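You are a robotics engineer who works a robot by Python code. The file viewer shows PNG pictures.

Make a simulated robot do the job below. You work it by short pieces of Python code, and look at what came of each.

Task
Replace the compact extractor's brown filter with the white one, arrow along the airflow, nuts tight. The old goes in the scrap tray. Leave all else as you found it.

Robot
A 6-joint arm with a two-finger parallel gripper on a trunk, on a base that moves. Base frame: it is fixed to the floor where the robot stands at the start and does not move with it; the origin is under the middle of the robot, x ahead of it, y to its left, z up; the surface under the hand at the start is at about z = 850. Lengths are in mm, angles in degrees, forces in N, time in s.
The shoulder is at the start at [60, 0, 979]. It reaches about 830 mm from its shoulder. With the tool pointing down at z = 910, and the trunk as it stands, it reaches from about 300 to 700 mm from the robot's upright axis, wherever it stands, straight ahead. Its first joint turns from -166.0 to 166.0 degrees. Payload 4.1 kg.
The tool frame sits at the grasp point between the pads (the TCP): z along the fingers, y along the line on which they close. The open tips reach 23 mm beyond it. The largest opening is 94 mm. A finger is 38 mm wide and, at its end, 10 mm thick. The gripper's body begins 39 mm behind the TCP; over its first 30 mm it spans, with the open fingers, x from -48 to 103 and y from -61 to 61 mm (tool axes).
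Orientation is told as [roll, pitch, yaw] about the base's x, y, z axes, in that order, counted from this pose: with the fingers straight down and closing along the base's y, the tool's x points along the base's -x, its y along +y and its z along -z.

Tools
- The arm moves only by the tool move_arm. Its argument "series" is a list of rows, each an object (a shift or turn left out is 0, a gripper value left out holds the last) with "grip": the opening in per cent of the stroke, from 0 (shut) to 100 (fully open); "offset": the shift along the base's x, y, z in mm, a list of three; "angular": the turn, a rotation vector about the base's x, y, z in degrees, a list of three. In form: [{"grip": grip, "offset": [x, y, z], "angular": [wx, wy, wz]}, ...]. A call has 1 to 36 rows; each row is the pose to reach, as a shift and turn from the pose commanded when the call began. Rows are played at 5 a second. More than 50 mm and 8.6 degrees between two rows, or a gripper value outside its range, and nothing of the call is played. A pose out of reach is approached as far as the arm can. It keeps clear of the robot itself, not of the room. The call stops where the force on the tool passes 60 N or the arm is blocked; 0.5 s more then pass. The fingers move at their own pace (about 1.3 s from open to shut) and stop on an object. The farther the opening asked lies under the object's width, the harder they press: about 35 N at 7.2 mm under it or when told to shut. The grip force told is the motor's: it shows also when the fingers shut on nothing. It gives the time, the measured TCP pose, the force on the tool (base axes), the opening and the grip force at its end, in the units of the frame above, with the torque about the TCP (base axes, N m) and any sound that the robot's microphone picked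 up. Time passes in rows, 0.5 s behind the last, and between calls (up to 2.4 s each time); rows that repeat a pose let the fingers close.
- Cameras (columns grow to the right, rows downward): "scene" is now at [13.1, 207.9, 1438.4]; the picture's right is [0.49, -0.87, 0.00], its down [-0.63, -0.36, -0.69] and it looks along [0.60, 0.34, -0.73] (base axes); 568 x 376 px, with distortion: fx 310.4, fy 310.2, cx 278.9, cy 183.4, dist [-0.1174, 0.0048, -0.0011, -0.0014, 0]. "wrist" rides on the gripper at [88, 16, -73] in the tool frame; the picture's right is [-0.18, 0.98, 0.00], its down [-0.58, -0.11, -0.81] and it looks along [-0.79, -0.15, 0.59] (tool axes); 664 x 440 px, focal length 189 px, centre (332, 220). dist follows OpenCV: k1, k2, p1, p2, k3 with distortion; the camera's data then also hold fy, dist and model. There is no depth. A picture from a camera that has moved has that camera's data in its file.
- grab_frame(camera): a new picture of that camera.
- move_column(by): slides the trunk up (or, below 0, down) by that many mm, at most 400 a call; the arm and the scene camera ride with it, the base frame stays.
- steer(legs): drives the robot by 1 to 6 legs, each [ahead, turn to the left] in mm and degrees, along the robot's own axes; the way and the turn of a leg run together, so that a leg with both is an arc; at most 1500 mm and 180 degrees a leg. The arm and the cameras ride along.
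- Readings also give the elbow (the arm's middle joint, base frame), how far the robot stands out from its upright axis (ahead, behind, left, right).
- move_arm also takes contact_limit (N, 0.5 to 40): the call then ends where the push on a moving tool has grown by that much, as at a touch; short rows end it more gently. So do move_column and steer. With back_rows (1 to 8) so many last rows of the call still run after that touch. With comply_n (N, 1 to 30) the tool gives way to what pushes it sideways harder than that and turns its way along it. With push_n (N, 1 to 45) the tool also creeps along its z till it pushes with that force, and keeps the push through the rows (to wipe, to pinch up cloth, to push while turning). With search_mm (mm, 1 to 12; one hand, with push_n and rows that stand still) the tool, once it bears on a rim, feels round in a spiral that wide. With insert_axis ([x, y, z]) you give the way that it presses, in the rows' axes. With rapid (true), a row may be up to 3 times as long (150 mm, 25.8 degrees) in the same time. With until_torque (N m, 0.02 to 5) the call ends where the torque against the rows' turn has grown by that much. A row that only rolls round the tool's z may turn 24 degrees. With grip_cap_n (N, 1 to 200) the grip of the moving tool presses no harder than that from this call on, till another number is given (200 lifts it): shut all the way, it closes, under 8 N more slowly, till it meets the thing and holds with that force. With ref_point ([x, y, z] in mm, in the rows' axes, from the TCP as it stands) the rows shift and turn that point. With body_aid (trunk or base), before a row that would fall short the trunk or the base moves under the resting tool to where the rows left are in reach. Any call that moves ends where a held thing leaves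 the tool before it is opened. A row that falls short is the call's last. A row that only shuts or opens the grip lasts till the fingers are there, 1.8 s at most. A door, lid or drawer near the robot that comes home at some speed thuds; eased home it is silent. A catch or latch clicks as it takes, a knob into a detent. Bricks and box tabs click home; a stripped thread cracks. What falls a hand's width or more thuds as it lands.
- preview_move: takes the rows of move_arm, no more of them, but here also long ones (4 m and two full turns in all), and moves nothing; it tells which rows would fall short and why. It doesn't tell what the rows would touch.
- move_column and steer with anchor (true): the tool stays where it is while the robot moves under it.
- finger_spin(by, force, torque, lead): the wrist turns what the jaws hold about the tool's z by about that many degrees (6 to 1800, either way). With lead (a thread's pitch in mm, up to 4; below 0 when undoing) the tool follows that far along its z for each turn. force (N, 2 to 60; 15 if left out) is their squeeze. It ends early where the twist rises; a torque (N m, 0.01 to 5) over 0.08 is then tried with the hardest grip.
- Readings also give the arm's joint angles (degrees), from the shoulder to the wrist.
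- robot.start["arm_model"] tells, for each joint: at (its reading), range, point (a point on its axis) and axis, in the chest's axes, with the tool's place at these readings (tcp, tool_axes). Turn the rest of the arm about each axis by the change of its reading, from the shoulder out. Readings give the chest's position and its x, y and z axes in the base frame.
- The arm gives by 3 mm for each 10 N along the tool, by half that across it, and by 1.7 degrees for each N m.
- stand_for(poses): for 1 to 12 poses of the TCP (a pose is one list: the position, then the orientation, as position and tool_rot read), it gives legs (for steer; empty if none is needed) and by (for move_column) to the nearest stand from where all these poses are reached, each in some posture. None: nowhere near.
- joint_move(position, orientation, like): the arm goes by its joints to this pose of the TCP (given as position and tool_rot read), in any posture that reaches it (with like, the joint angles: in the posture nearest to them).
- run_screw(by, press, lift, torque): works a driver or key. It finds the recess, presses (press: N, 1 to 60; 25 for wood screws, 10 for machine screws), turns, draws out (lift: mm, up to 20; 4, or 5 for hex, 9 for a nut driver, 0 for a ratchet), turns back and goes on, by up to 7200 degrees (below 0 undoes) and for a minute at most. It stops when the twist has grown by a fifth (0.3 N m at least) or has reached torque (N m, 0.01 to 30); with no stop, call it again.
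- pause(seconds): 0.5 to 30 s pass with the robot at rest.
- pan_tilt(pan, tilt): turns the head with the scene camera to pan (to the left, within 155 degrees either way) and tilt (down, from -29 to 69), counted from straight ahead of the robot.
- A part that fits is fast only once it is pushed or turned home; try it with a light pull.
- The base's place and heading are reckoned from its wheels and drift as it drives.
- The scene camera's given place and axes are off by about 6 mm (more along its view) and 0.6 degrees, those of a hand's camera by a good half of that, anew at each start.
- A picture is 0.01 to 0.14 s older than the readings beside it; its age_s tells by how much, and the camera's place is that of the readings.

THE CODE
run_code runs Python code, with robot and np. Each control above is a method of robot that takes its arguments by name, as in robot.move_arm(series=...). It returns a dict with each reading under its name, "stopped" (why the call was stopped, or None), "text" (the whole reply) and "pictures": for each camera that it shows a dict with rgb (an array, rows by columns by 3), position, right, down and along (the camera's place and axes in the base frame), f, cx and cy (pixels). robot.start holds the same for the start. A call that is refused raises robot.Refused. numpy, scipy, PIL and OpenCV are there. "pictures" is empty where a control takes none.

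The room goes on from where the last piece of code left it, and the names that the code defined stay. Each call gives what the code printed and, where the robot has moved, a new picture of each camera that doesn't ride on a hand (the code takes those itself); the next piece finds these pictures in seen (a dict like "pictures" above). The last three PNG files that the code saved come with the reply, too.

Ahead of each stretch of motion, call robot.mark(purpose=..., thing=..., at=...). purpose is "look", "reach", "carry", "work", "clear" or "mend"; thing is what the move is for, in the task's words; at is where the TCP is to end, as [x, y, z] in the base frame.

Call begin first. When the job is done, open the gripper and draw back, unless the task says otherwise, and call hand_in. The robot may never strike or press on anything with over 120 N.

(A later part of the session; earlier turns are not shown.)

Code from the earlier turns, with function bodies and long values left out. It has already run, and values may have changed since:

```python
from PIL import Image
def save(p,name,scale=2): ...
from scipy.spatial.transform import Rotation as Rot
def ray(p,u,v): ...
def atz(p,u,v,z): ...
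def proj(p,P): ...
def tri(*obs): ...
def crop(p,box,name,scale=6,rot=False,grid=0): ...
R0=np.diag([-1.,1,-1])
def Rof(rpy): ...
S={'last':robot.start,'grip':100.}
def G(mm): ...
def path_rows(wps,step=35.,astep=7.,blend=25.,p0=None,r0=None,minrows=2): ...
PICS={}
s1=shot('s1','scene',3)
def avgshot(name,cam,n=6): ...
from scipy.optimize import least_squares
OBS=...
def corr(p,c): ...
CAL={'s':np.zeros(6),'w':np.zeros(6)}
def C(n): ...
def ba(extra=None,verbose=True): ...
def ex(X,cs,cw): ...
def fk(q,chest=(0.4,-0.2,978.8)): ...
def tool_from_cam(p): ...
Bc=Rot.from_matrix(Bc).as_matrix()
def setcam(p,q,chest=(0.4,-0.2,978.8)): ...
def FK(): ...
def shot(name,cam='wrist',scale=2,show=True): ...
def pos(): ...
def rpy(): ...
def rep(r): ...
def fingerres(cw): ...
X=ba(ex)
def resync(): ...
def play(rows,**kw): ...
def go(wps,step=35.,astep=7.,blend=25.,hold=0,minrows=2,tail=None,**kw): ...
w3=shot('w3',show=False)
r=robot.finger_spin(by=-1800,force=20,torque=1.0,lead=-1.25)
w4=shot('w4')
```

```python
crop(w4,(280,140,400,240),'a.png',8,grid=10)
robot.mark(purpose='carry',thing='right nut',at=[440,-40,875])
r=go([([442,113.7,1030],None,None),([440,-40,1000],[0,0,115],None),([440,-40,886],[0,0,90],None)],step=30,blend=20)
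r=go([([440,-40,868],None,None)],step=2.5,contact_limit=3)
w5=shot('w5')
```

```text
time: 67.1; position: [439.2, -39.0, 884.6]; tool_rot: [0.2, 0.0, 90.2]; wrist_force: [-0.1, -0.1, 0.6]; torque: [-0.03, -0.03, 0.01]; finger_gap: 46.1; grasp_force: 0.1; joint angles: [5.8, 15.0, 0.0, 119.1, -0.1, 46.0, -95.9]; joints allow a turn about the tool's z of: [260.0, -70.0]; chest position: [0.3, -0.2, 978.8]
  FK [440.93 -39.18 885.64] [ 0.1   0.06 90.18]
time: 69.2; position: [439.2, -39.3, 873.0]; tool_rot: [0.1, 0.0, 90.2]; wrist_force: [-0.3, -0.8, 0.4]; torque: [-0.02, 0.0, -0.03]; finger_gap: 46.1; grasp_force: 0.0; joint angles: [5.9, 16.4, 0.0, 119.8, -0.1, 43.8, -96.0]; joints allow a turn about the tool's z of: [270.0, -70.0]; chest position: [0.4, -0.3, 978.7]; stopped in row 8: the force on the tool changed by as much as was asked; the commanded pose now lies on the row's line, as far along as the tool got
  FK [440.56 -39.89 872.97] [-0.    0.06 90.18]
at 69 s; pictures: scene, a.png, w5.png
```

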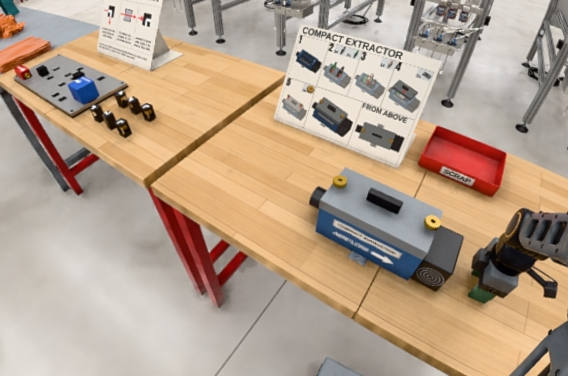

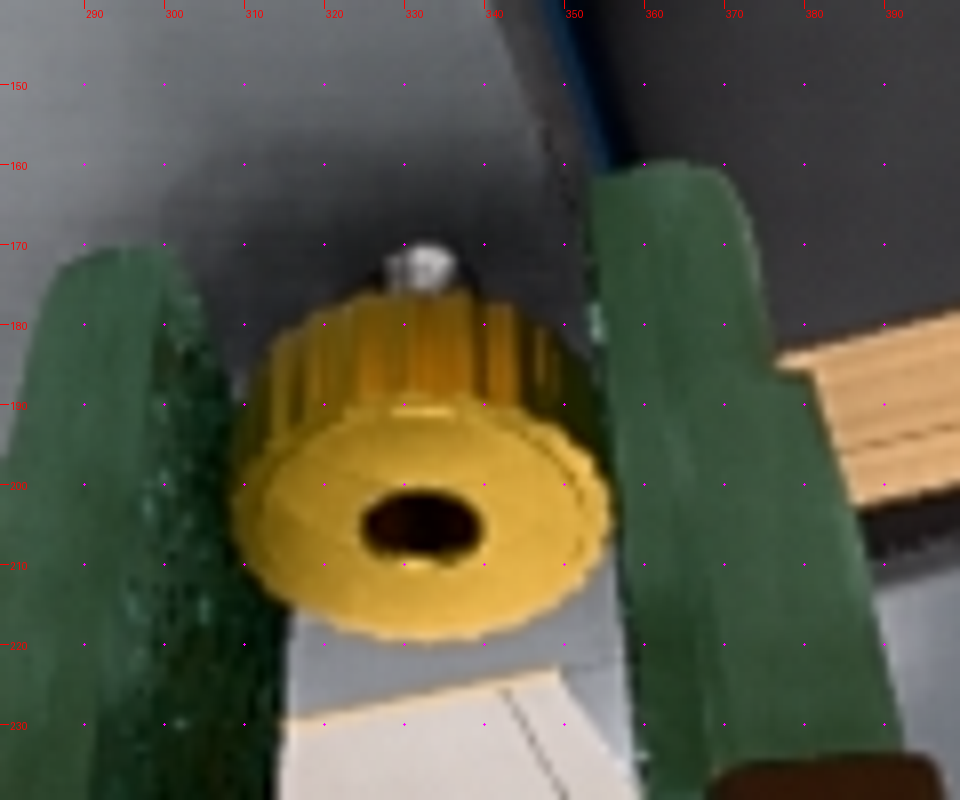

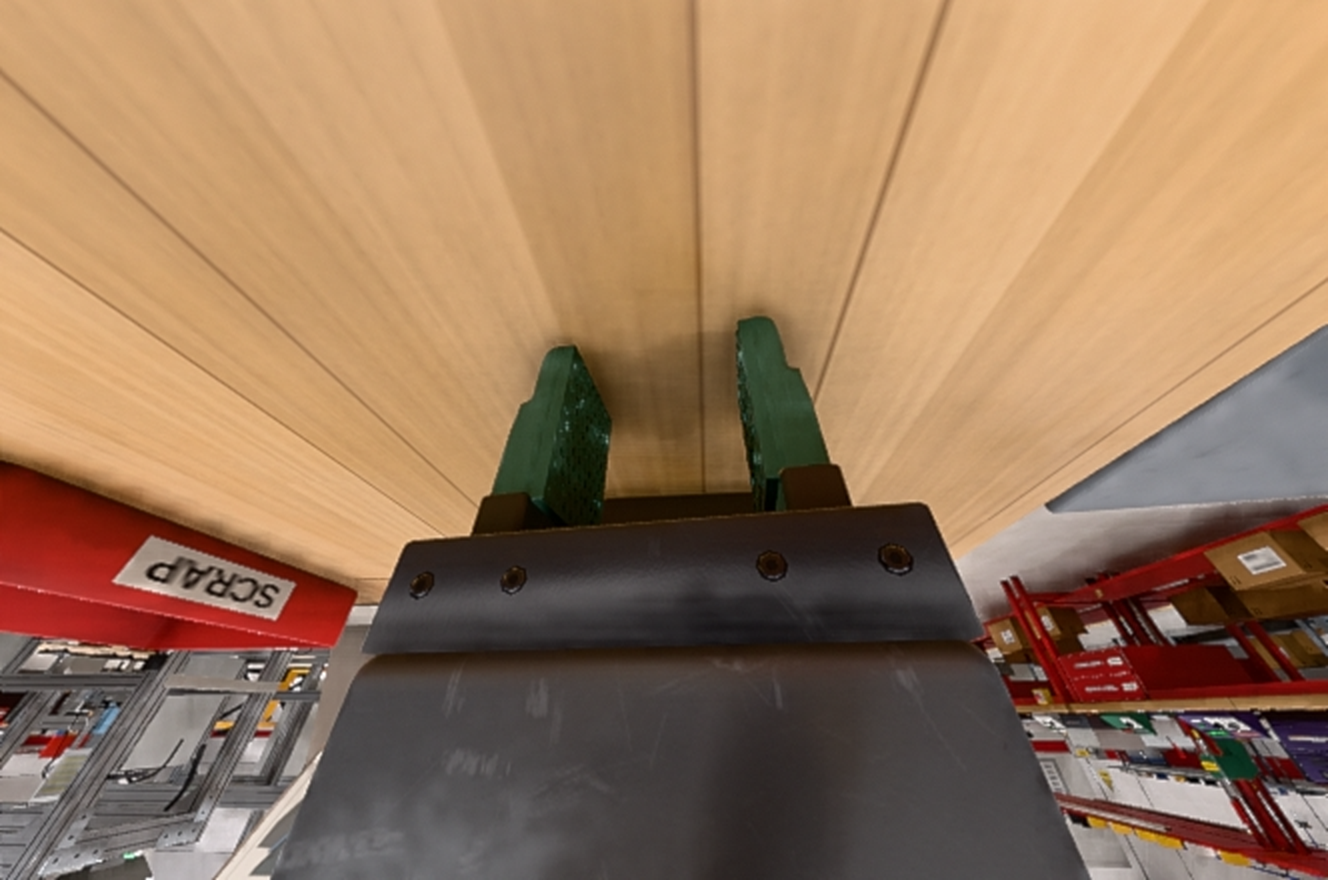

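```python
def go(wps,step=35.,astep=7.,blend=25.,hold=0,minrows=2,tail=None,dry=False,**kw):
    usegrip=any(w[2] is not None for w in wps)
    if usegrip: S['grip']=G(S['last']['finger_gap'])
    rows=path_rows(wps,step,astep,blend,p0=S['cmd'],r0=S['cmdR'],minrows=minrows)
    if not usegrip:
        for x in rows: x.pop('grip')
    rows+= [dict(rows[-1]) for i in range(hold)]
    if tail is not None: rows.append(dict(rows[-1],grip=float(tail)))
    if dry: return rows
    return play(rows,**kw)
s5=shot('s5','scene',show=False)
a=np.hstack([s1['rgb'][200:245,410:455],s5['rgb'][200:245,410:455]])
Image.fromarray(a).resize((90*14,45*14),Image.BICUBIC).save('a.png')
crop(w4,(40,170,280,270),'b.png',6,grid=10)
crop(w4,(290,0,460,190),'c.png',6,grid=10)
```

```text
at 69 s; pictures: a.png, b.png, c.png
```

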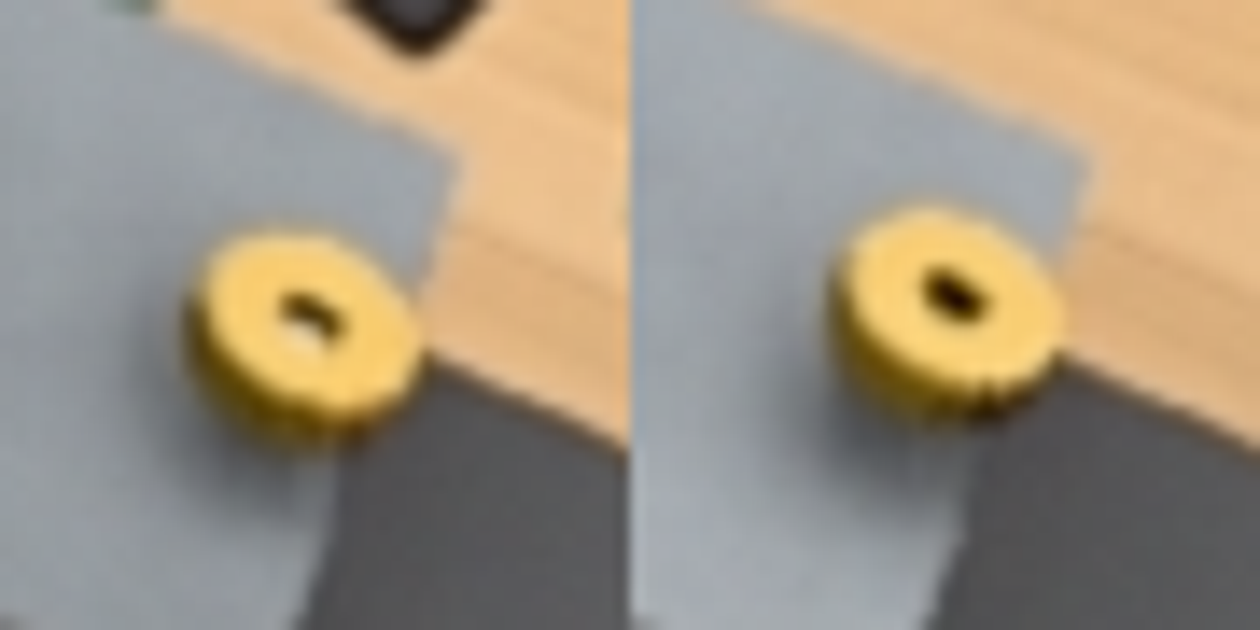

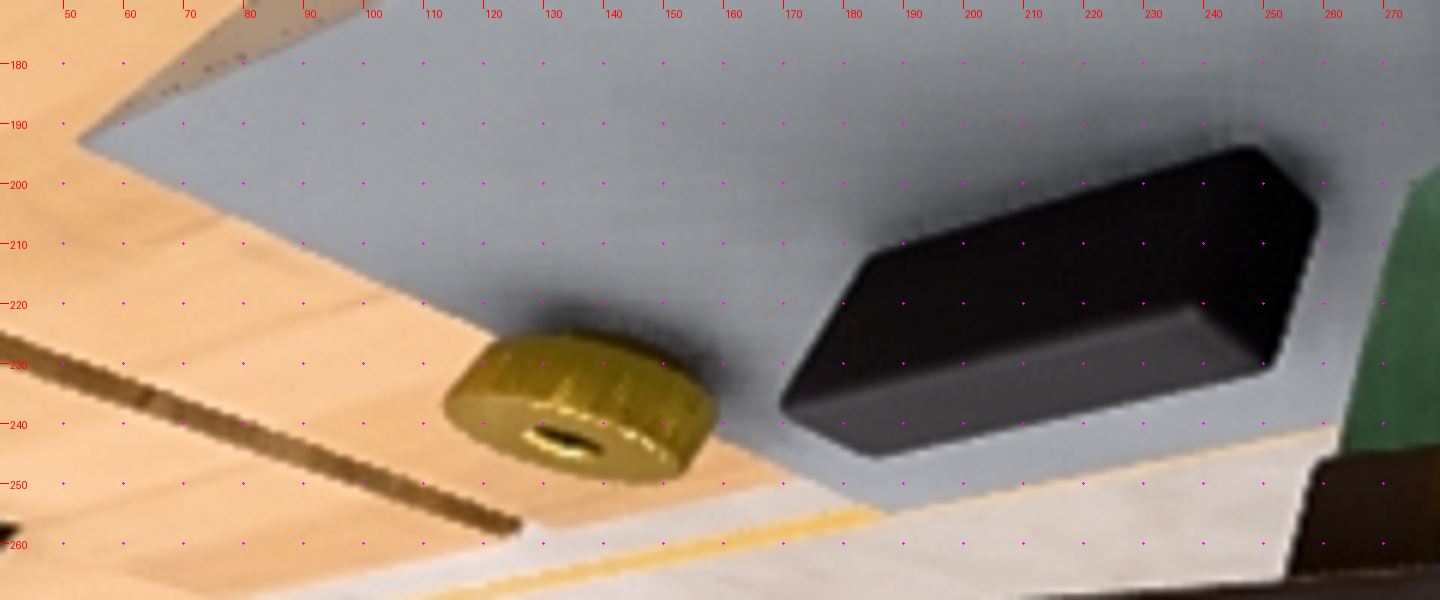

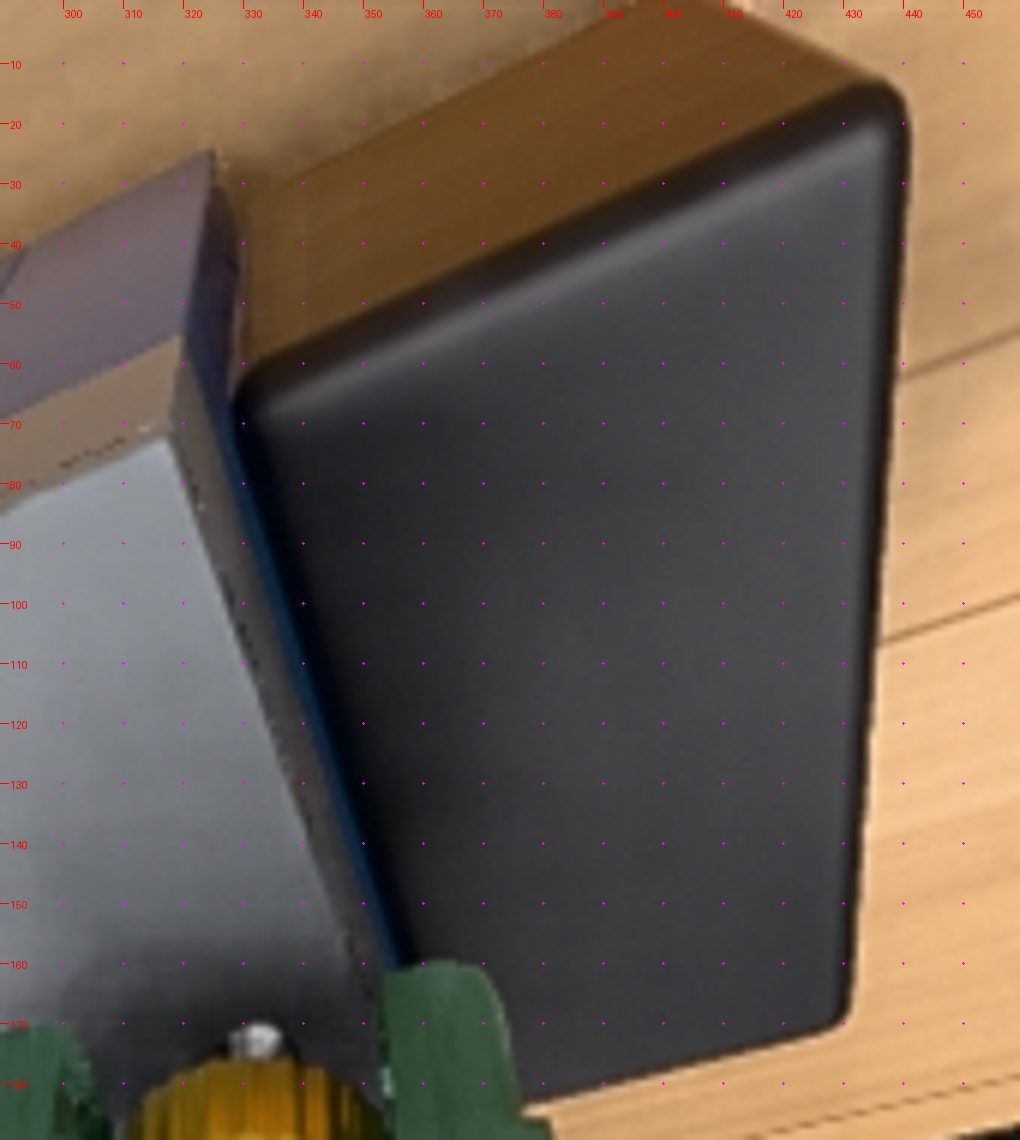

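```python
OBS['lidBL']['w4']=(52.3,193.3);OBS['lidFL']['w4']=(187.5,255);OBS['lidBR']['w4']=(317.7,71.5);OBS['nutL']['w4']=(133.6,242.9)
OBS['bodyBRb']={'w4':(325,24)}
def toolpt(p,P): 
    Rt=Rof(p['rpy']).as_matrix()@R0; return Rt.T@(np.array(P)-p['tcp'])
def toolray(uv,cw=None):
    p={'position':np.array([88,16,-73.]),'right':Bc[:,0],'down':Bc[:,1],'along':Bc[:,2],'f':189.2,'cx':332.,'cy':220.}
    return ray(corr(p,CAL['w'] if cw is None else cw),*uv)
def toolproj(P,cw=None):
    p={'position':np.array([88,16,-73.]),'right':Bc[:,0],'down':Bc[:,1],'along':Bc[:,2],'f':189.2,'cx':332.,'cy':220.}
    return proj(corr(p,CAL['w'] if cw is None else cw),P)
PER={}
def C(n):
    if isinstance(n,str): p=PICS[n]; d=PER.get(n,np.zeros(6))
    else: p=n; d=np.zeros(6)
    return corr(p,CAL['s' if 'dist' in p else 'w']+d)
def ba(extra=None,verbose=True):
    names=[k for k in OBS if len(OBS[k])>1]
    used=sorted({n for k in names for n in OBS[k]}); wl=[n for n in used if 'dist' not in PICS[n]]
    X0=[tri(*[(C(n),*uv) for n,uv in OBS[k].items()])[0] for k in names]; o=12+6*len(wl)
    def res(x):
        cs,cw=x[:6],x[6:12]; per=dict(zip(wl,x[12:o].reshape(-1,6))); X=dict(zip(names,x[o:].reshape(-1,3)))
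        cams={n:corr(PICS[n],cs if 'dist' in PICS[n] else cw+per[n]) for n in used}
        out=[cs/np.array([4,4,7,.5,.5,.5]),cw/np.array([2.5,2.5,4,.3,.3,.3])]+[per[n]/np.array([.5,.5,.5,.1,.1,.1]) for n in wl]
        for k in names:
            for n,uv in OBS[k].items(): out.append((proj(cams[n],X[k])-uv)/.5)
        if extra: out.append(np.array(extra(X,cs,cw)))
        return np.concatenate(out)
    sol=least_squares(res,np.r_[CAL['s'],CAL['w'],np.zeros(o-12),np.ravel(X0)],loss='soft_l1',f_scale=2)
    CAL['s'],CAL['w']=sol.x[:6],sol.x[6:12]; PER.update(zip(wl,sol.x[12:o].reshape(-1,6)))
    X=dict(zip(names,sol.x[o:].reshape(-1,3)))
    sd=np.sqrt(np.diag(np.linalg.inv(sol.jac.T@sol.jac)))
    print(CAL,sd[:12])
    for i,k in enumerate(names):
        if verbose is True or (verbose and k.startswith(verbose)): print(k,X[k],sd[o+3*i:o+3+3*i],[round(float(np.linalg.norm(proj(C(n),X[k])-uv)),1) for n,uv in OBS[k].items()])
    return X
def ex(X,cs,cw):
    z=[X[k][2] for k in('lidFR','lidFL','lidBL','lidBR')]
    t=[X[k][2] for k in('bodyFRb','bodyFLb','fanFRb','f2b','f3b')]
    o,d=toolray((332.3,205.3),cw); y=(o+d*(0-o[0])/d[0])[1]   # held nut is centred between the pads
    return list((np.array(z)-np.mean(z))/.3)+[(X['nutL'][2]-X['nutR'][2])/.3]+list((np.array(t)-850.5)/1.)+[y/.3]
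X=ba(ex); print(fingerres(CAL['w'])); print(PER)
s5=PICS['s5']
for dz in(0,4,5,6): print(dz,proj(C('s5'),X['nutR']+[0,0,dz]))
print(410+(955-630)/14-.5,200+296/14-.5,410+313/14-.5,200+322/14-.5)
```

```text
{'s': array([  0.48,  -2.1 , -10.37,  -0.52,   0.26,   0.12]), 'w': array([ 0.49, -4.21,  4.74, -0.17, -0.13,  0.02])} [2.79 2.72 3.27 0.21 0.26 0.2  0.41 1.25 1.27 0.15 0.17 0.15]
lidFR [384.02 104.92 964.62] [0.47 0.52 1.51] [0.5, 0.1, 0.1]
lidFL [403.79 329.75 964.53] [0.91 0.87 1.52] [0.1, 0.3, 0.3]
lidBL [518.32 319.5  964.71] [0.86 1.04 1.51] [0.5, 0.3, 0.2, 0.0]
lidBR [498.77  94.65 964.66] [0.51 0.49 1.51] [0.5, 0.0, 0.1, 0.2, 0.0]
nutL [460.46 310.73 980.58] [0.78 0.88 1.51] [0.1, 0.2, 0.3, 0.4]
nutR [442.57 113.73 980.48] [0.38 0.48 1.51] [0.4, 0.1, 0.1, 0.2]
bodyFRb [384.71 104.8  850.34] [0.69 0.69 0.92] [0.2, 0.1, 0.2]
bodyFLb [404.26 329.05 850.58] [1.48 1.07 1.  ] [0.4, 0.2]
fanFRt [386.04  45.07 931.36] [0.57 0.77 1.61] [0.8, 0.2, 0.3, 0.1]
fanFRb [386.12  45.04 851.13] [0.77 0.93 0.98] [0.4, 0.5, 0.4]
fanBRt [486.38  34.7  930.37] [2.86 2.05 4.02] [0.1, 0.1]
arrow [387.72 146.42 881.31] [0.63 0.57 1.84] [0.5, 0.2, 0.2]
hBRt [455.12 177.66 992.27] [0.96 0.54 1.78] [0.6, 0.2, 0.3]
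hBLt [461.66 245.3  991.47] [0.85 0.74 1.67] [0.3, 0.2, 0.0]
hFRb [441.49 178.91 966.4 ] [0.87 0.54 1.83] [0.3, 0.5, 0.3]
hFLb [447.98 246.82 965.42] [0.83 0.75 1.7 ] [0.4, 0.4, 0.3]
cardL [729.37 624.84 858.32] [5.05 5.39 3.73] [0.1, 0.1]
cardR [723.43 211.74 839.6 ] [11.    1.82  8.43] [0.3, 0.3]
f1 [ 523.76 -346.9   951.97] [ 5.73 14.44  5.08] [0.1, 0.1]
f2 [ 535.77 -318.23  952.69] [ 6.72 15.46  5.68] [0.2, 0.1]
f3 [ 616.83 -367.26  953.65] [15.62 29.14  9.58] [0.4, 0.4]
f2b [ 539.95 -331.79  850.42] [2.54 4.02 0.99] [0.3, 0.2]
f3b [ 623.59 -381.96  850.42] [3.3  4.73 1.  ] [0.3, 0.2]
trayFRb [738.46 -55.31 842.03] [5.33 4.28 4.98] [0.3, 0.1]
trayFRt [727.52 -46.52 895.65] [4.74 3.83 3.77] [0.3, 0.1]
[[ 20.22 -23.    20.79]
 [ 21.    23.    19.5 ]
 [ 19.91 -29.85  21.16]
 [ 21.45  29.85  19.14]
 [ 19.23 -47.05  21.93]
 [ 19.53  47.05  21.28]
 [-15.75 -23.    20.92]
 [-17.23 -47.05  21.27]]
{'w0': array([-0.13,  0.08, -0.18, -0.03, -0.02, -0.02]), 'w1': array([ 0.09, -0.11,  0.24, -0.01, -0.01,  0.01]), 'w2': array([ 0.09,  0.02, -0.04,  0.  ,  0.01,  0.01]), 'w3': array([-0.13, -0.02, -0.02,  0.  , -0.01, -0.01]), 'w4': array([-0.01, -0.1 ,  0.08,  0.01,  0.01,  0.02])}
0 [431.6  222.22]
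4 [432.36 220.98]
5 [432.55 220.66]
6 [432.74 220.35]
432.7142857142857 220.64285714285714 431.85714285714283 222.5
at 69 s; pictures: none, as the robot has not moved
```

```python
robot.mark(purpose='mend',thing='right nut',at=[442.6,113.7,995.5])
r=go([([440,-35,1020],None,None),([442.6,113.7,1030],[0,0,90],None),([442.6,113.7,1012],None,None)],step=32,blend=25)
r=go([([442.6,113.7,995.5],None,None)],step=8,contact_limit=4)
w6=shot('w6',show=False); crop(w6,(245,140,425,270),'a.png',7,grid=10)
print(toolproj([0,0,9.5]))
```

```text
time: 72.0; position: [441.8, 113.4, 1010.4]; tool_rot: [0.2, 0.1, 90.2]; wrist_force: [0.4, 1.0, -0.4]; torque: [0.02, 0.01, -0.02]; finger_gap: 46.1; grasp_force: 0.0; joint angles: [-16.7, 7.0, 0.0, 105.8, -0.1, 67.5, -73.5]; joints allow a turn about the tool's z of: [240.0, -90.0]; chest position: [0.4, -0.2, 978.8]
  FK [ 441.37  113.69 1010.18] [ 0.25  0.17 90.24]
time: 73.2; position: [441.4, 114.6, 995.1]; tool_rot: [0.1, 0.1, 90.2]; wrist_force: [-0.3, 0.9, -0.1]; torque: [-0.01, -0.04, -0.03]; finger_gap: 46.1; grasp_force: 0.1; joint angles: [-16.6, 7.9, 0.0, 107.4, 0.0, 64.8, -73.5]; joints allow a turn about the tool's z of: [240.0, -90.0]; chest position: [0.4, -0.2, 978.8]
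  FK [442.31 113.55 994.91] [ 0.09  0.02 90.11]
[332.36 204.18]
at 73 s; pictures: scene, a.png
```

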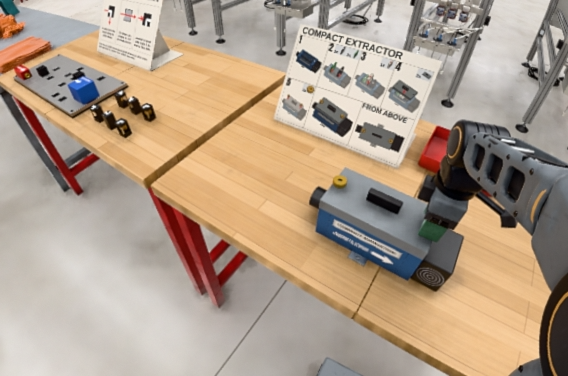

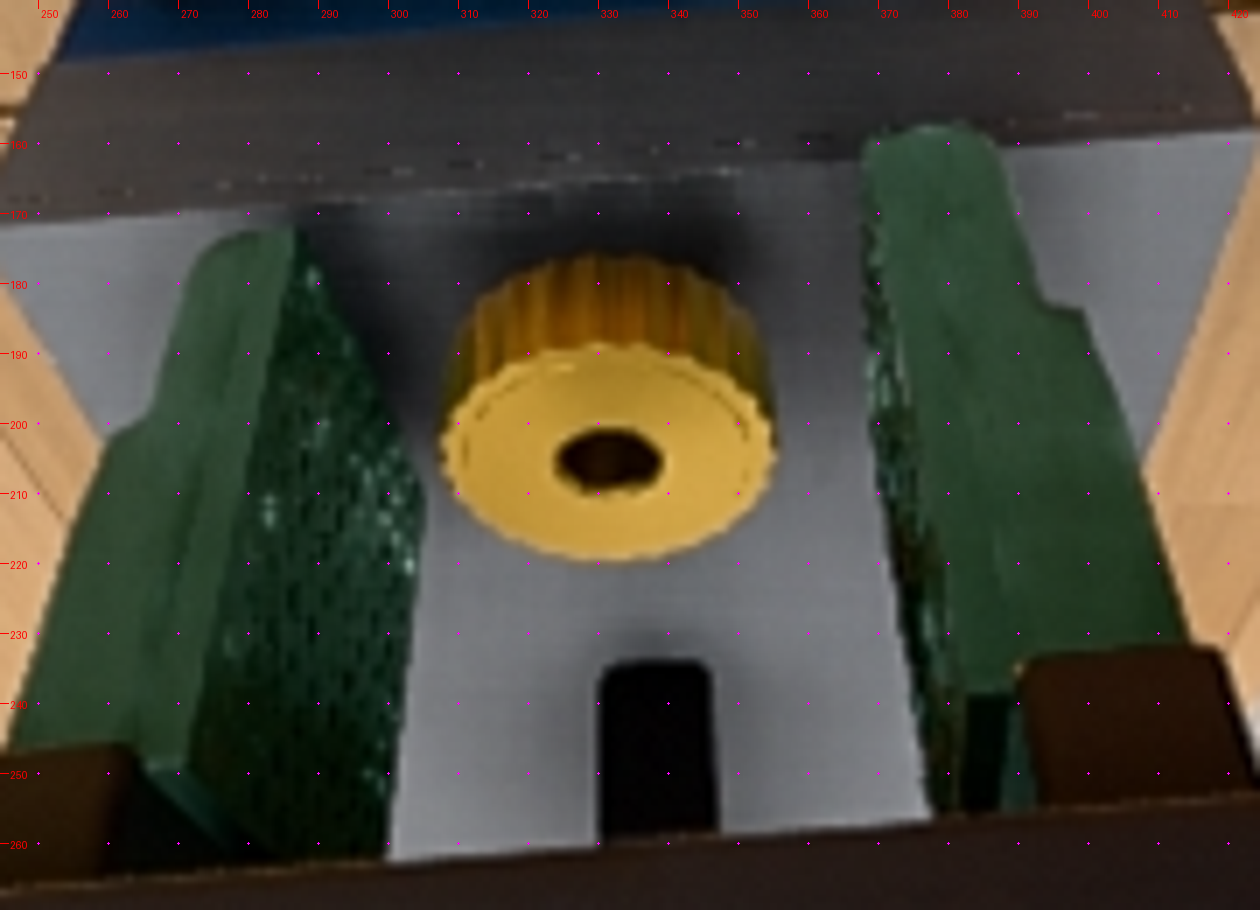

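```python
def grip(mm,**kw): return play([{'grip':G(mm)}],**kw)
r=grip(0,grip_cap_n=20)
robot.mark(purpose='carry',thing='right nut',at=[440,-40,875])
r=go([([442.6,113.7,1008],None,None)],step=5,contact_limit=6)
if not r['stopped'] and 26<r['finger_gap']<32:
    r=go([([442.6,110,1020],None,None),([440,-40,1000],None,None),([440,-40,884],None,None)],step=30,blend=20)
    r=go([([440,-40,872],None,None)],step=2.5,contact_limit=3)
w7=shot('w7',show=False); crop(w7,(245,140,425,270),'a.png',7,grid=10)
```

```text
time: 75.0; position: [441.8, 114.9, 994.8]; tool_rot: [0.1, 0.1, 90.2]; wrist_force: [0.5, 0.4, 0.0]; mean force: [0.3, -0.25, 0.01]; torque: [-0.03, -0.01, 0.0]; finger_gap: 28.4; grasp_force: 20.6; joint angles: [-16.7, 8.0, 0.0, 107.4, -0.1, 64.7, -73.5]; joints allow a turn about the tool's z of: [240.0, -90.0]; chest position: [0.4, -0.2, 978.8]
  FK [442.52 114.04 994.22] [ 0.06  0.11 90.25]
time: 76.0; position: [441.8, 115.1, 994.9]; tool_rot: [0.0, 0.1, 90.2]; wrist_force: [-0.5, 0.4, -0.6]; torque: [-0.01, -0.02, -0.01]; finger_gap: 28.4; grasp_force: 21.0; joint angles: [-16.7, 8.0, 0.0, 107.4, -0.1, 64.7, -73.5]; joints allow a turn about the tool's z of: [240.0, -90.0]; chest position: [0.3, -0.2, 978.8]; stopped in row 3: the force on the tool changed by as much as was asked; the commanded pose now lies on the row's line, as far along as the tool got
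  FK [442.42 114.04 994.22] [ 0.06  0.11 90.25]
at 76 s; pictures: scene, a.png
```

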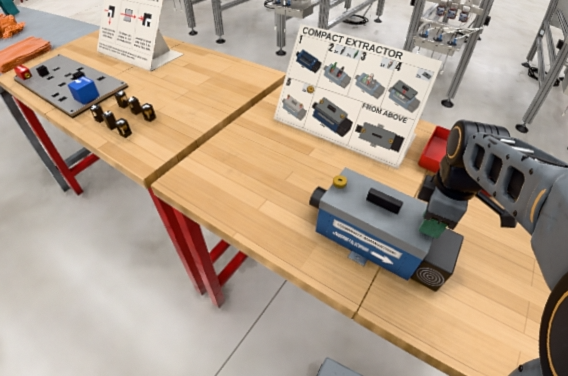

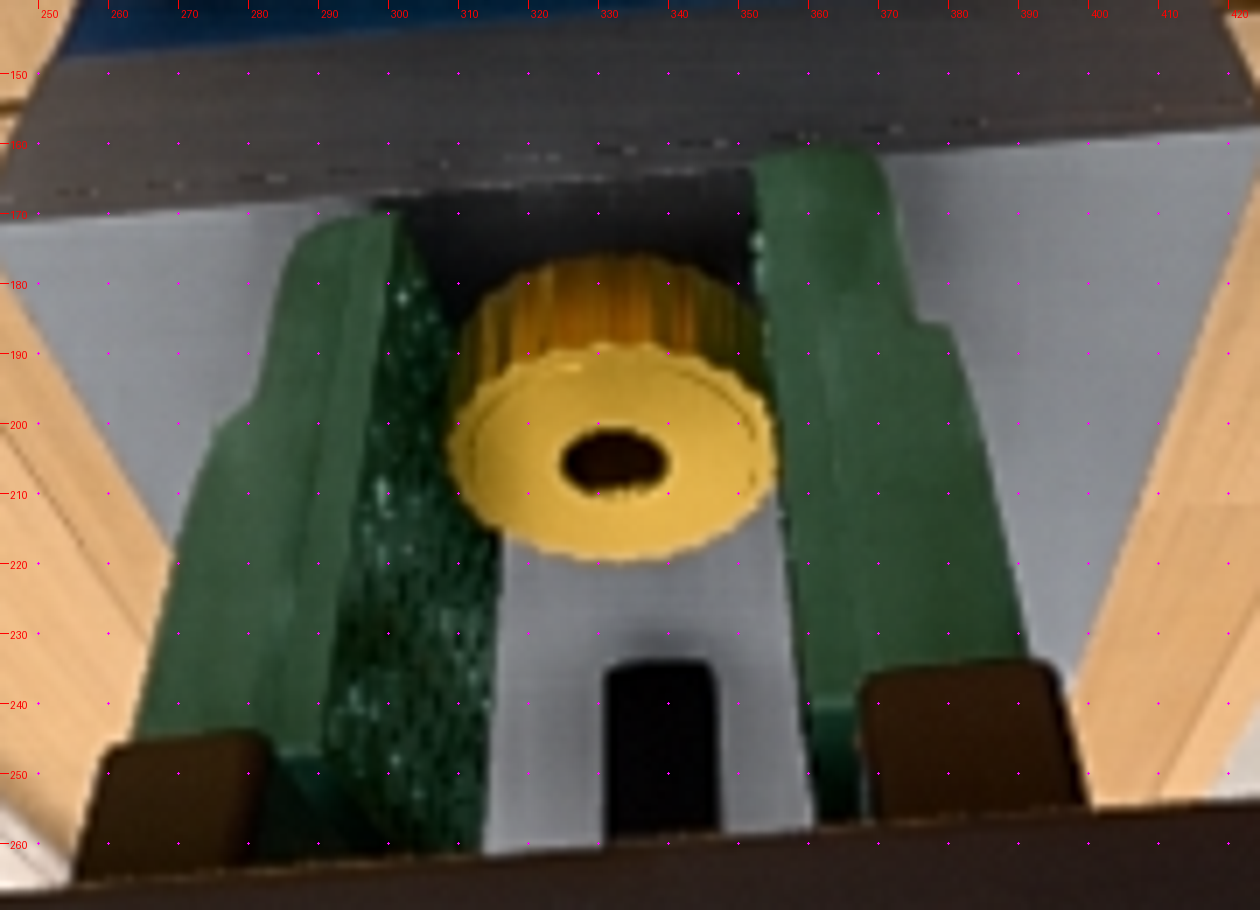

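```python
robot.mark(purpose='mend',thing='right nut',at=[442.6,113.7,1000])
r=robot.finger_spin(by=-540,force=20,lead=-1.25); rep(r); resync()
w8=shot('w8',show=False); crop(w8,(245,140,425,270),'a.png',7,grid=10)
```

```text
time: 87.2; position: [442.2, 114.7, 999.7]; tool_rot: [0.0, -0.5, 160.3]; wrist_force: [-0.5, 0.4, -0.3]; torque: [0.0, -0.01, -0.01]; finger_gap: 28.4; grasp_force: 20.1; joint angles: [-16.5, 7.9, 0.0, 106.5, 0.4, 66.0, -144.0]; chest position: [0.4, -0.2, 978.8]; fingers rolled: -250.0; strokes: 2; stopped: it has come off its thread and is still held
  FK [442.94 114.2  999.96] [ -0.07  -0.53 160.34]
at 87 s; pictures: scene, a.png
```

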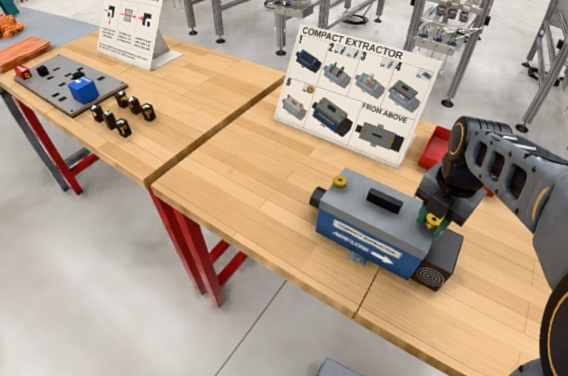

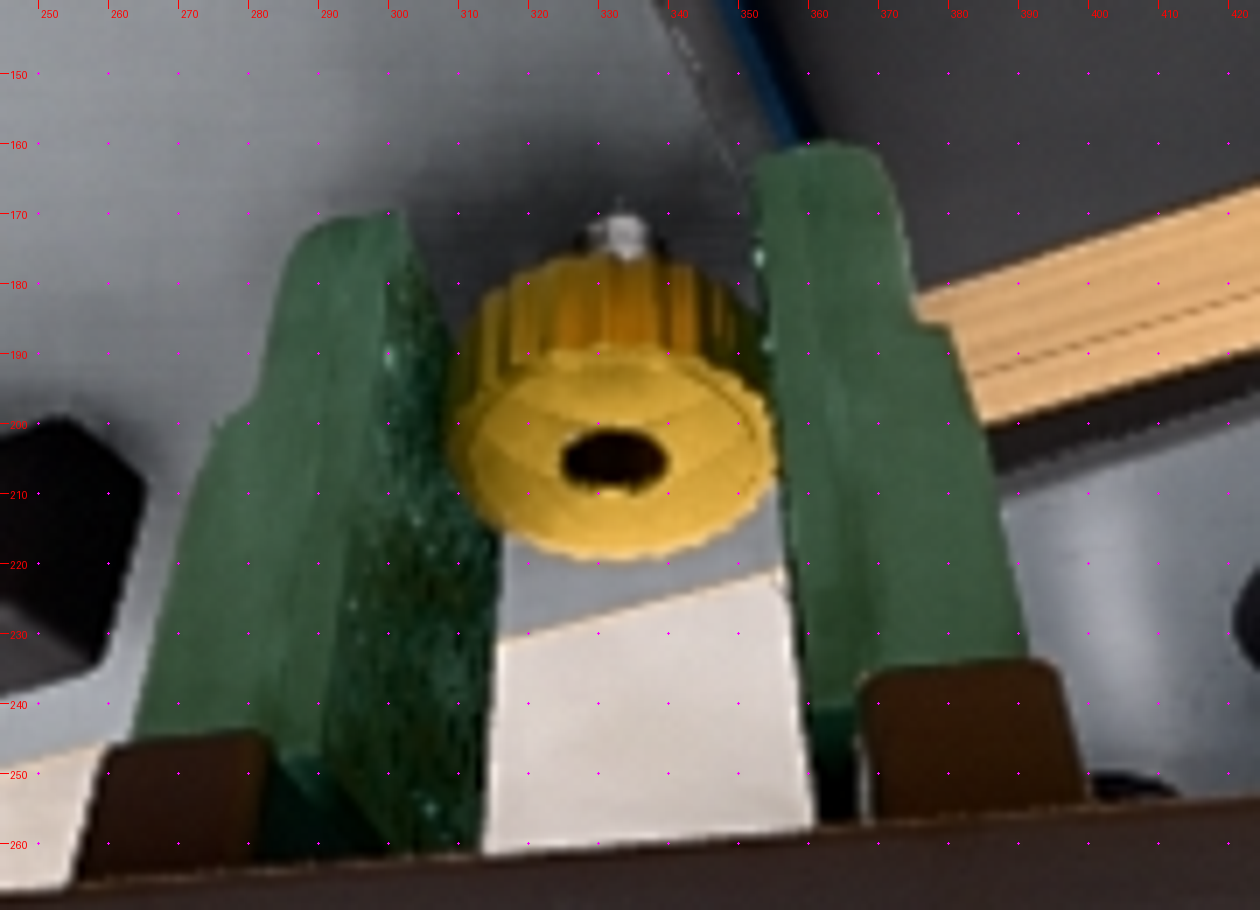

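```python
robot.mark(purpose='carry',thing='right nut',at=[440,-40,875])
p=S['cmd'].copy()
wps=[([p[0],p[1],1032],None,None),([440,-40,1000],[0,0,115],None),([440,-40,884],[0,0,90],None)]
rows=go(wps,step=26,blend=15,dry=True); print(rows[:3])
r=play(rows)
if not r['stopped']: r=go([([440,-40,871],None,None)],step=2.5,contact_limit=3)
w9=shot('w9',show=False); crop(w9,(245,140,425,270),'a.png',7,grid=10)
```

```text
[{'offset': [0.0, 0.0, 10.126755405188533], 'angular': [0.0, 0.0, 0.0]}, {'offset': [-0.06958016042085112, -3.6553811481450507, 26.89482733019706], 'angular': [-0.009987677392315542, -0.008414265419358814, -1.0748741721910826]}, {'offset': [-0.4343732486401437, -22.81972008592678, 27.301809031408336], 'angular': [-0.06235081737422578, -0.05252836128891755, -6.710197033608887]}]
time: 90.5; position: [440.8, -41.3, 884.2]; tool_rot: [0.2, 0.0, 89.9]; wrist_force: [0.5, 0.1, -0.1]; torque: [0.02, 0.0, 0.02]; finger_gap: 28.4; grasp_force: 21.0; joint angles: [6.1, 15.2, 0.0, 119.0, 0.1, 46.0, -96.1]; joints allow a turn about the tool's z of: [260.0, -70.0]; chest position: [0.3, -0.2, 978.8]
  FK [441.11 -40.76 884.77] [ 0.18 -0.1  89.94]
time: 92.6; position: [439.8, -39.8, 874.6]; tool_rot: [0.3, 0.0, 89.9]; wrist_force: [-0.2, 0.4, -0.9]; torque: [-0.01, 0.01, 0.0]; finger_gap: 28.4; grasp_force: 20.4; joint angles: [6.0, 16.5, 0.0, 119.6, 0.1, 44.2, -96.0]; joints allow a turn about the tool's z of: [260.0, -70.0]; chest position: [0.4, -0.2, 978.7]; stopped in row 7: the force on the tool changed by as much as was asked; the commanded pose now lies on the row's line, as far along as the tool got
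  FK [440.49 -40.02 873.21] [ 0.28 -0.11 89.93]
at 93 s; pictures: scene, a.png
```

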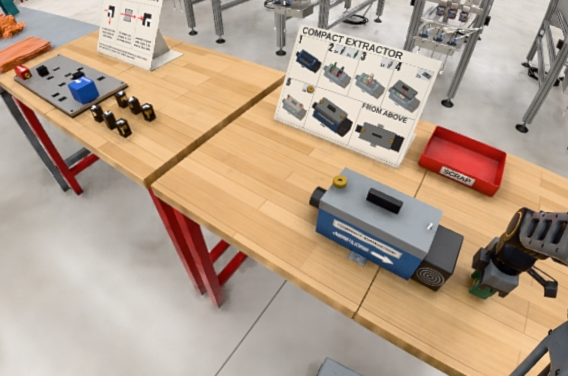

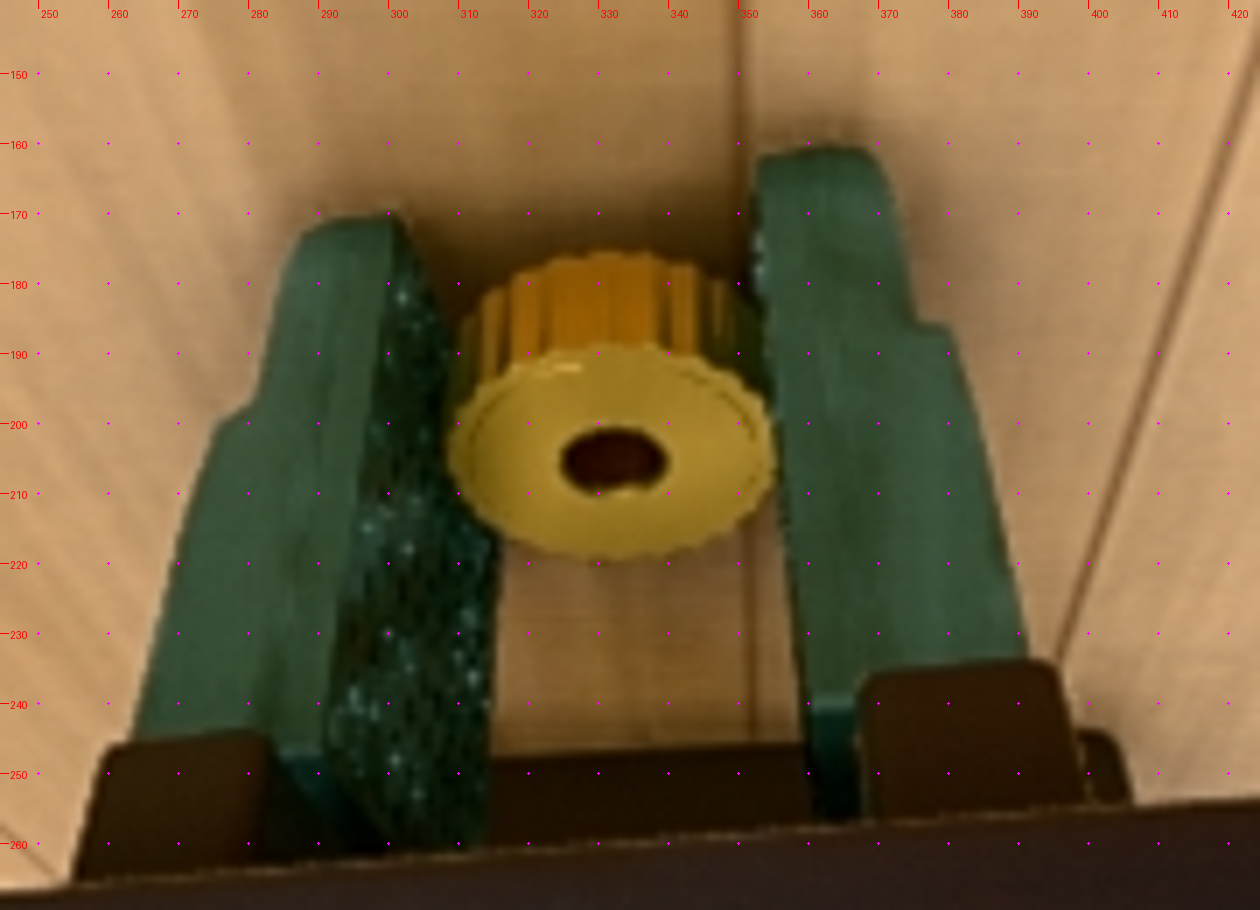

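```python
NUTR=S['cmd'].copy()
robot.mark(purpose='clear',thing='right nut',at=[440,-40,930])
r=grip(44)
w10=shot('w10',show=False)
robot.mark(purpose='reach',thing='left nut',at=[460.5,310.8,989.5])
r=go([([440.5,-40,920],None,None),([441,-20,1045],[0,0,65],None),([460.5,310.8,1045],[0,0,-25],None),([460.5,310.8,1012],[0,0,-30],None)],step=32,astep=7.5,blend=25)
w11=shot('w11',show=False); crop(w11,(245,120,425,250),'a.png',7,grid=10); crop(w10,(245,140,425,270),'b.png',5,grid=10)
print(proj(C('w11'),X['nutL']))
```

```text
time: 93.3; position: [439.8, -39.7, 874.5]; tool_rot: [0.3, 0.0, 89.9]; wrist_force: [-1.0, 1.1, 0.3]; mean force: [-0.33, -0.04, 0.2]; torque: [-0.01, -0.04, 0.01]; finger_gap: 44.3; grasp_force: 0.1; joint angles: [6.0, 16.5, 0.0, 119.6, 0.0, 44.2, -96.0]; joints allow a turn about the tool's z of: [260.0, -70.0]; chest position: [0.4, -0.2, 978.8]
  FK [440.47 -40.24 873.31] [ 0.29 -0.04 90.01]
time: 97.8; position: [461.2, 310.0, 1012.5]; tool_rot: [0.1, 0.3, -30.1]; wrist_force: [-1.0, 0.4, 0.1]; torque: [0.0, -0.02, -0.04]; finger_gap: 44.3; grasp_force: 0.1; joint angles: [-37.7, 26.6, 0.0, 78.5, 0.2, 75.0, 67.7]; joints allow a turn about the tool's z of: [100.0, -240.0]; chest position: [0.4, -0.2, 978.8]
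  FK [ 460.8   309.93 1012.04] [ -0.01   0.22 -30.05]
[333.   179.02]
at 98 s; pictures: scene, a.png, b.png
```

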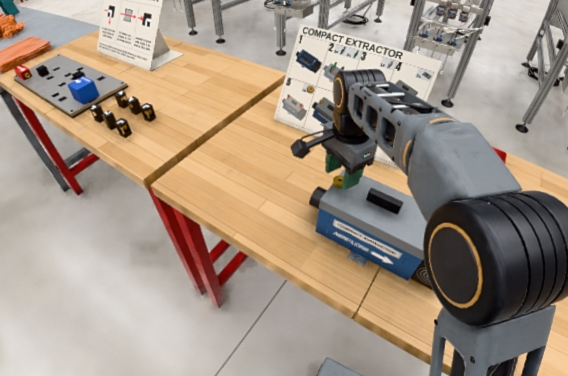

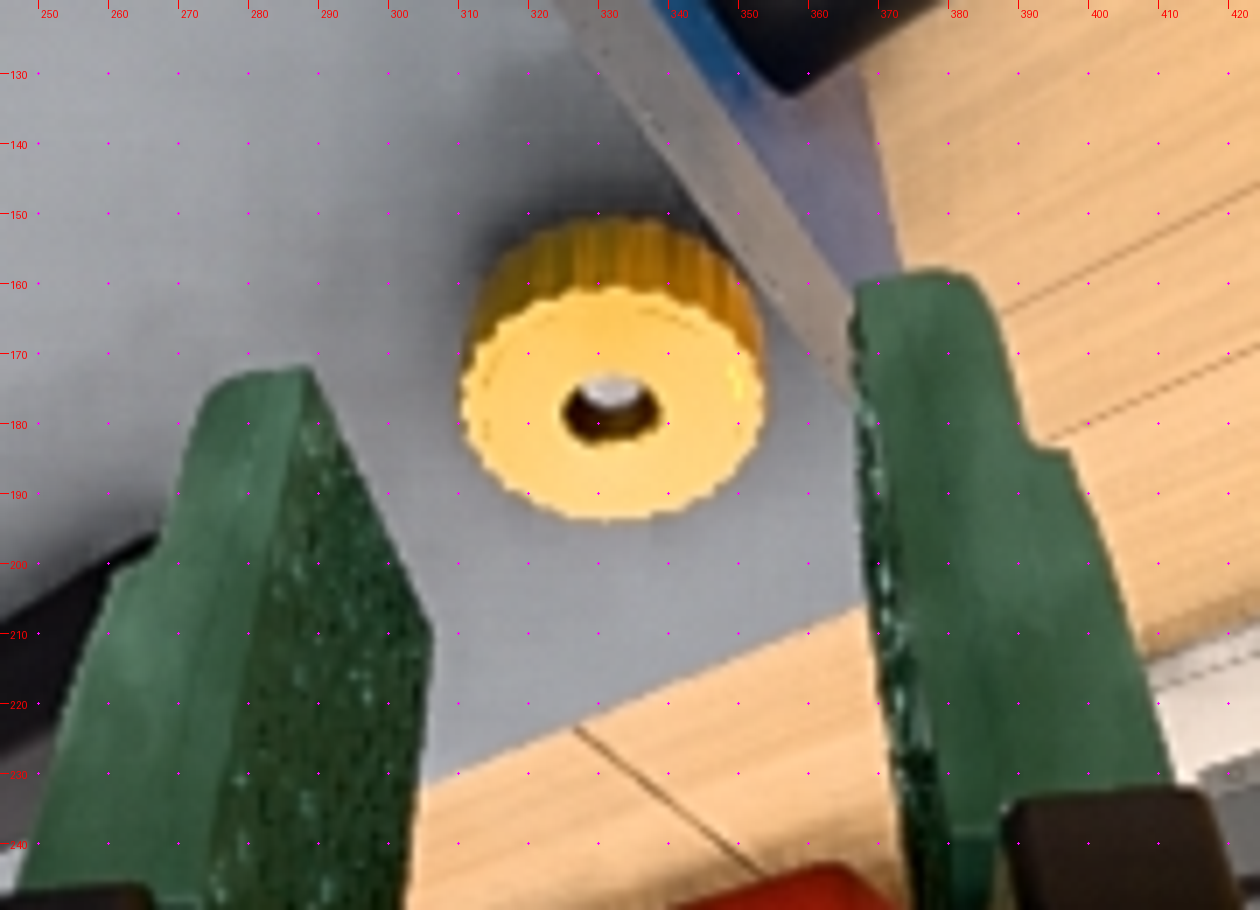

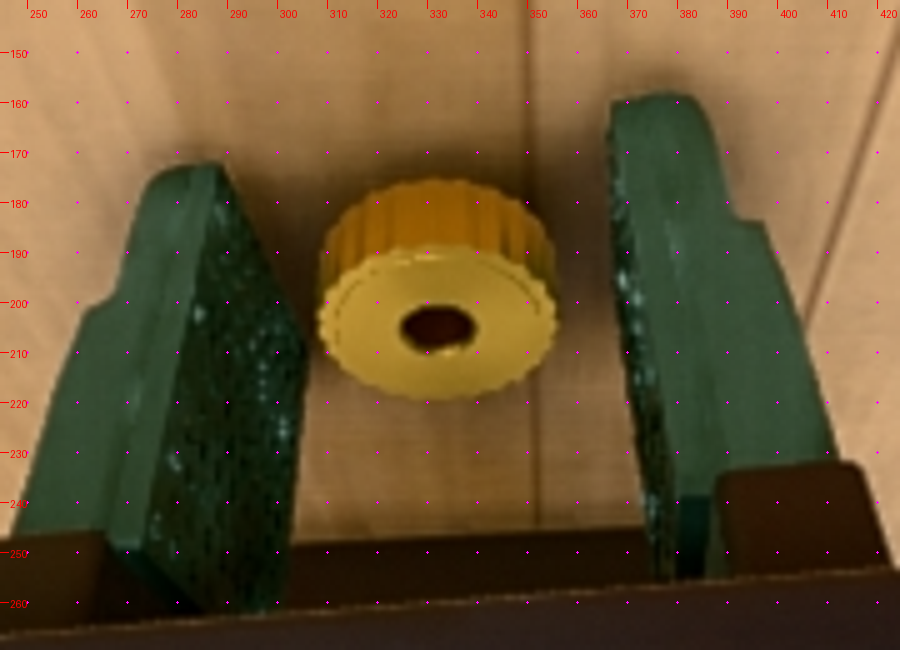

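```python
OBS['nutL']['w11']=(331.9,178.1)
q=atz(C('w11'),331.9,178.1,980.5); d=q-pos(); print(q,d)
t=S['cmd']+d; t[2]=990; t[:2]=(t[:2]+np.array([460.1,310.7]))/2; print(t)
r=go([(t,None,None)],step=8,contact_limit=4)
w12=shot('w12',show=False); crop(w12,(245,140,425,270),'b.png',5,grid=10)
if not r['stopped']:
    robot.mark(purpose='work',thing='left nut',at=[460,310.8,996])
    r=robot.finger_spin(by=-1800,force=20,torque=1.0,lead=-1.25); rep(r); resync()
w13=shot('w13',show=False); crop(w13,(245,140,425,270),'a.png',7,grid=10)
```

```text
[459.41 310.65 980.5 ] [ -1.39   0.72 -31.54]
[459.61 311.11 990.  ]
time: 99.2; position: [459.0, 310.7, 990.2]; tool_rot: [-0.1, 0.2, -29.9]; wrist_force: [-0.1, 0.5, -0.1]; torque: [0.0, -0.02, -0.01]; finger_gap: 44.3; grasp_force: 0.0; joint angles: [-37.8, 27.5, 0.0, 81.0, 0.0, 71.7, 67.8]; joints allow a turn about the tool's z of: [100.0, -240.0]; chest position: [0.4, -0.1, 978.8]
  FK [460.69 310.3  989.55] [ -0.17   0.07 -29.99]
time: 156.1; position: [460.3, 312.4, 999.5]; tool_rot: [0.4, 0.5, -169.5]; wrist_force: [-0.8, -0.2, -0.1]; torque: [0.01, 0.03, -0.02]; finger_gap: 29.3; grasp_force: 21.1; joint angles: [-38.2, 26.9, 0.0, 80.3, -0.5, 72.7, -152.1]; chest position: [0.4, -0.1, 978.8]; fingers rolled: -1480.0; strokes: 9; stopped: it has come off its thread and is still held
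  FK [459.23 311.8  998.91] [   0.37    0.32 -169.54]
at 156 s; pictures: scene, b.png, a.png
```

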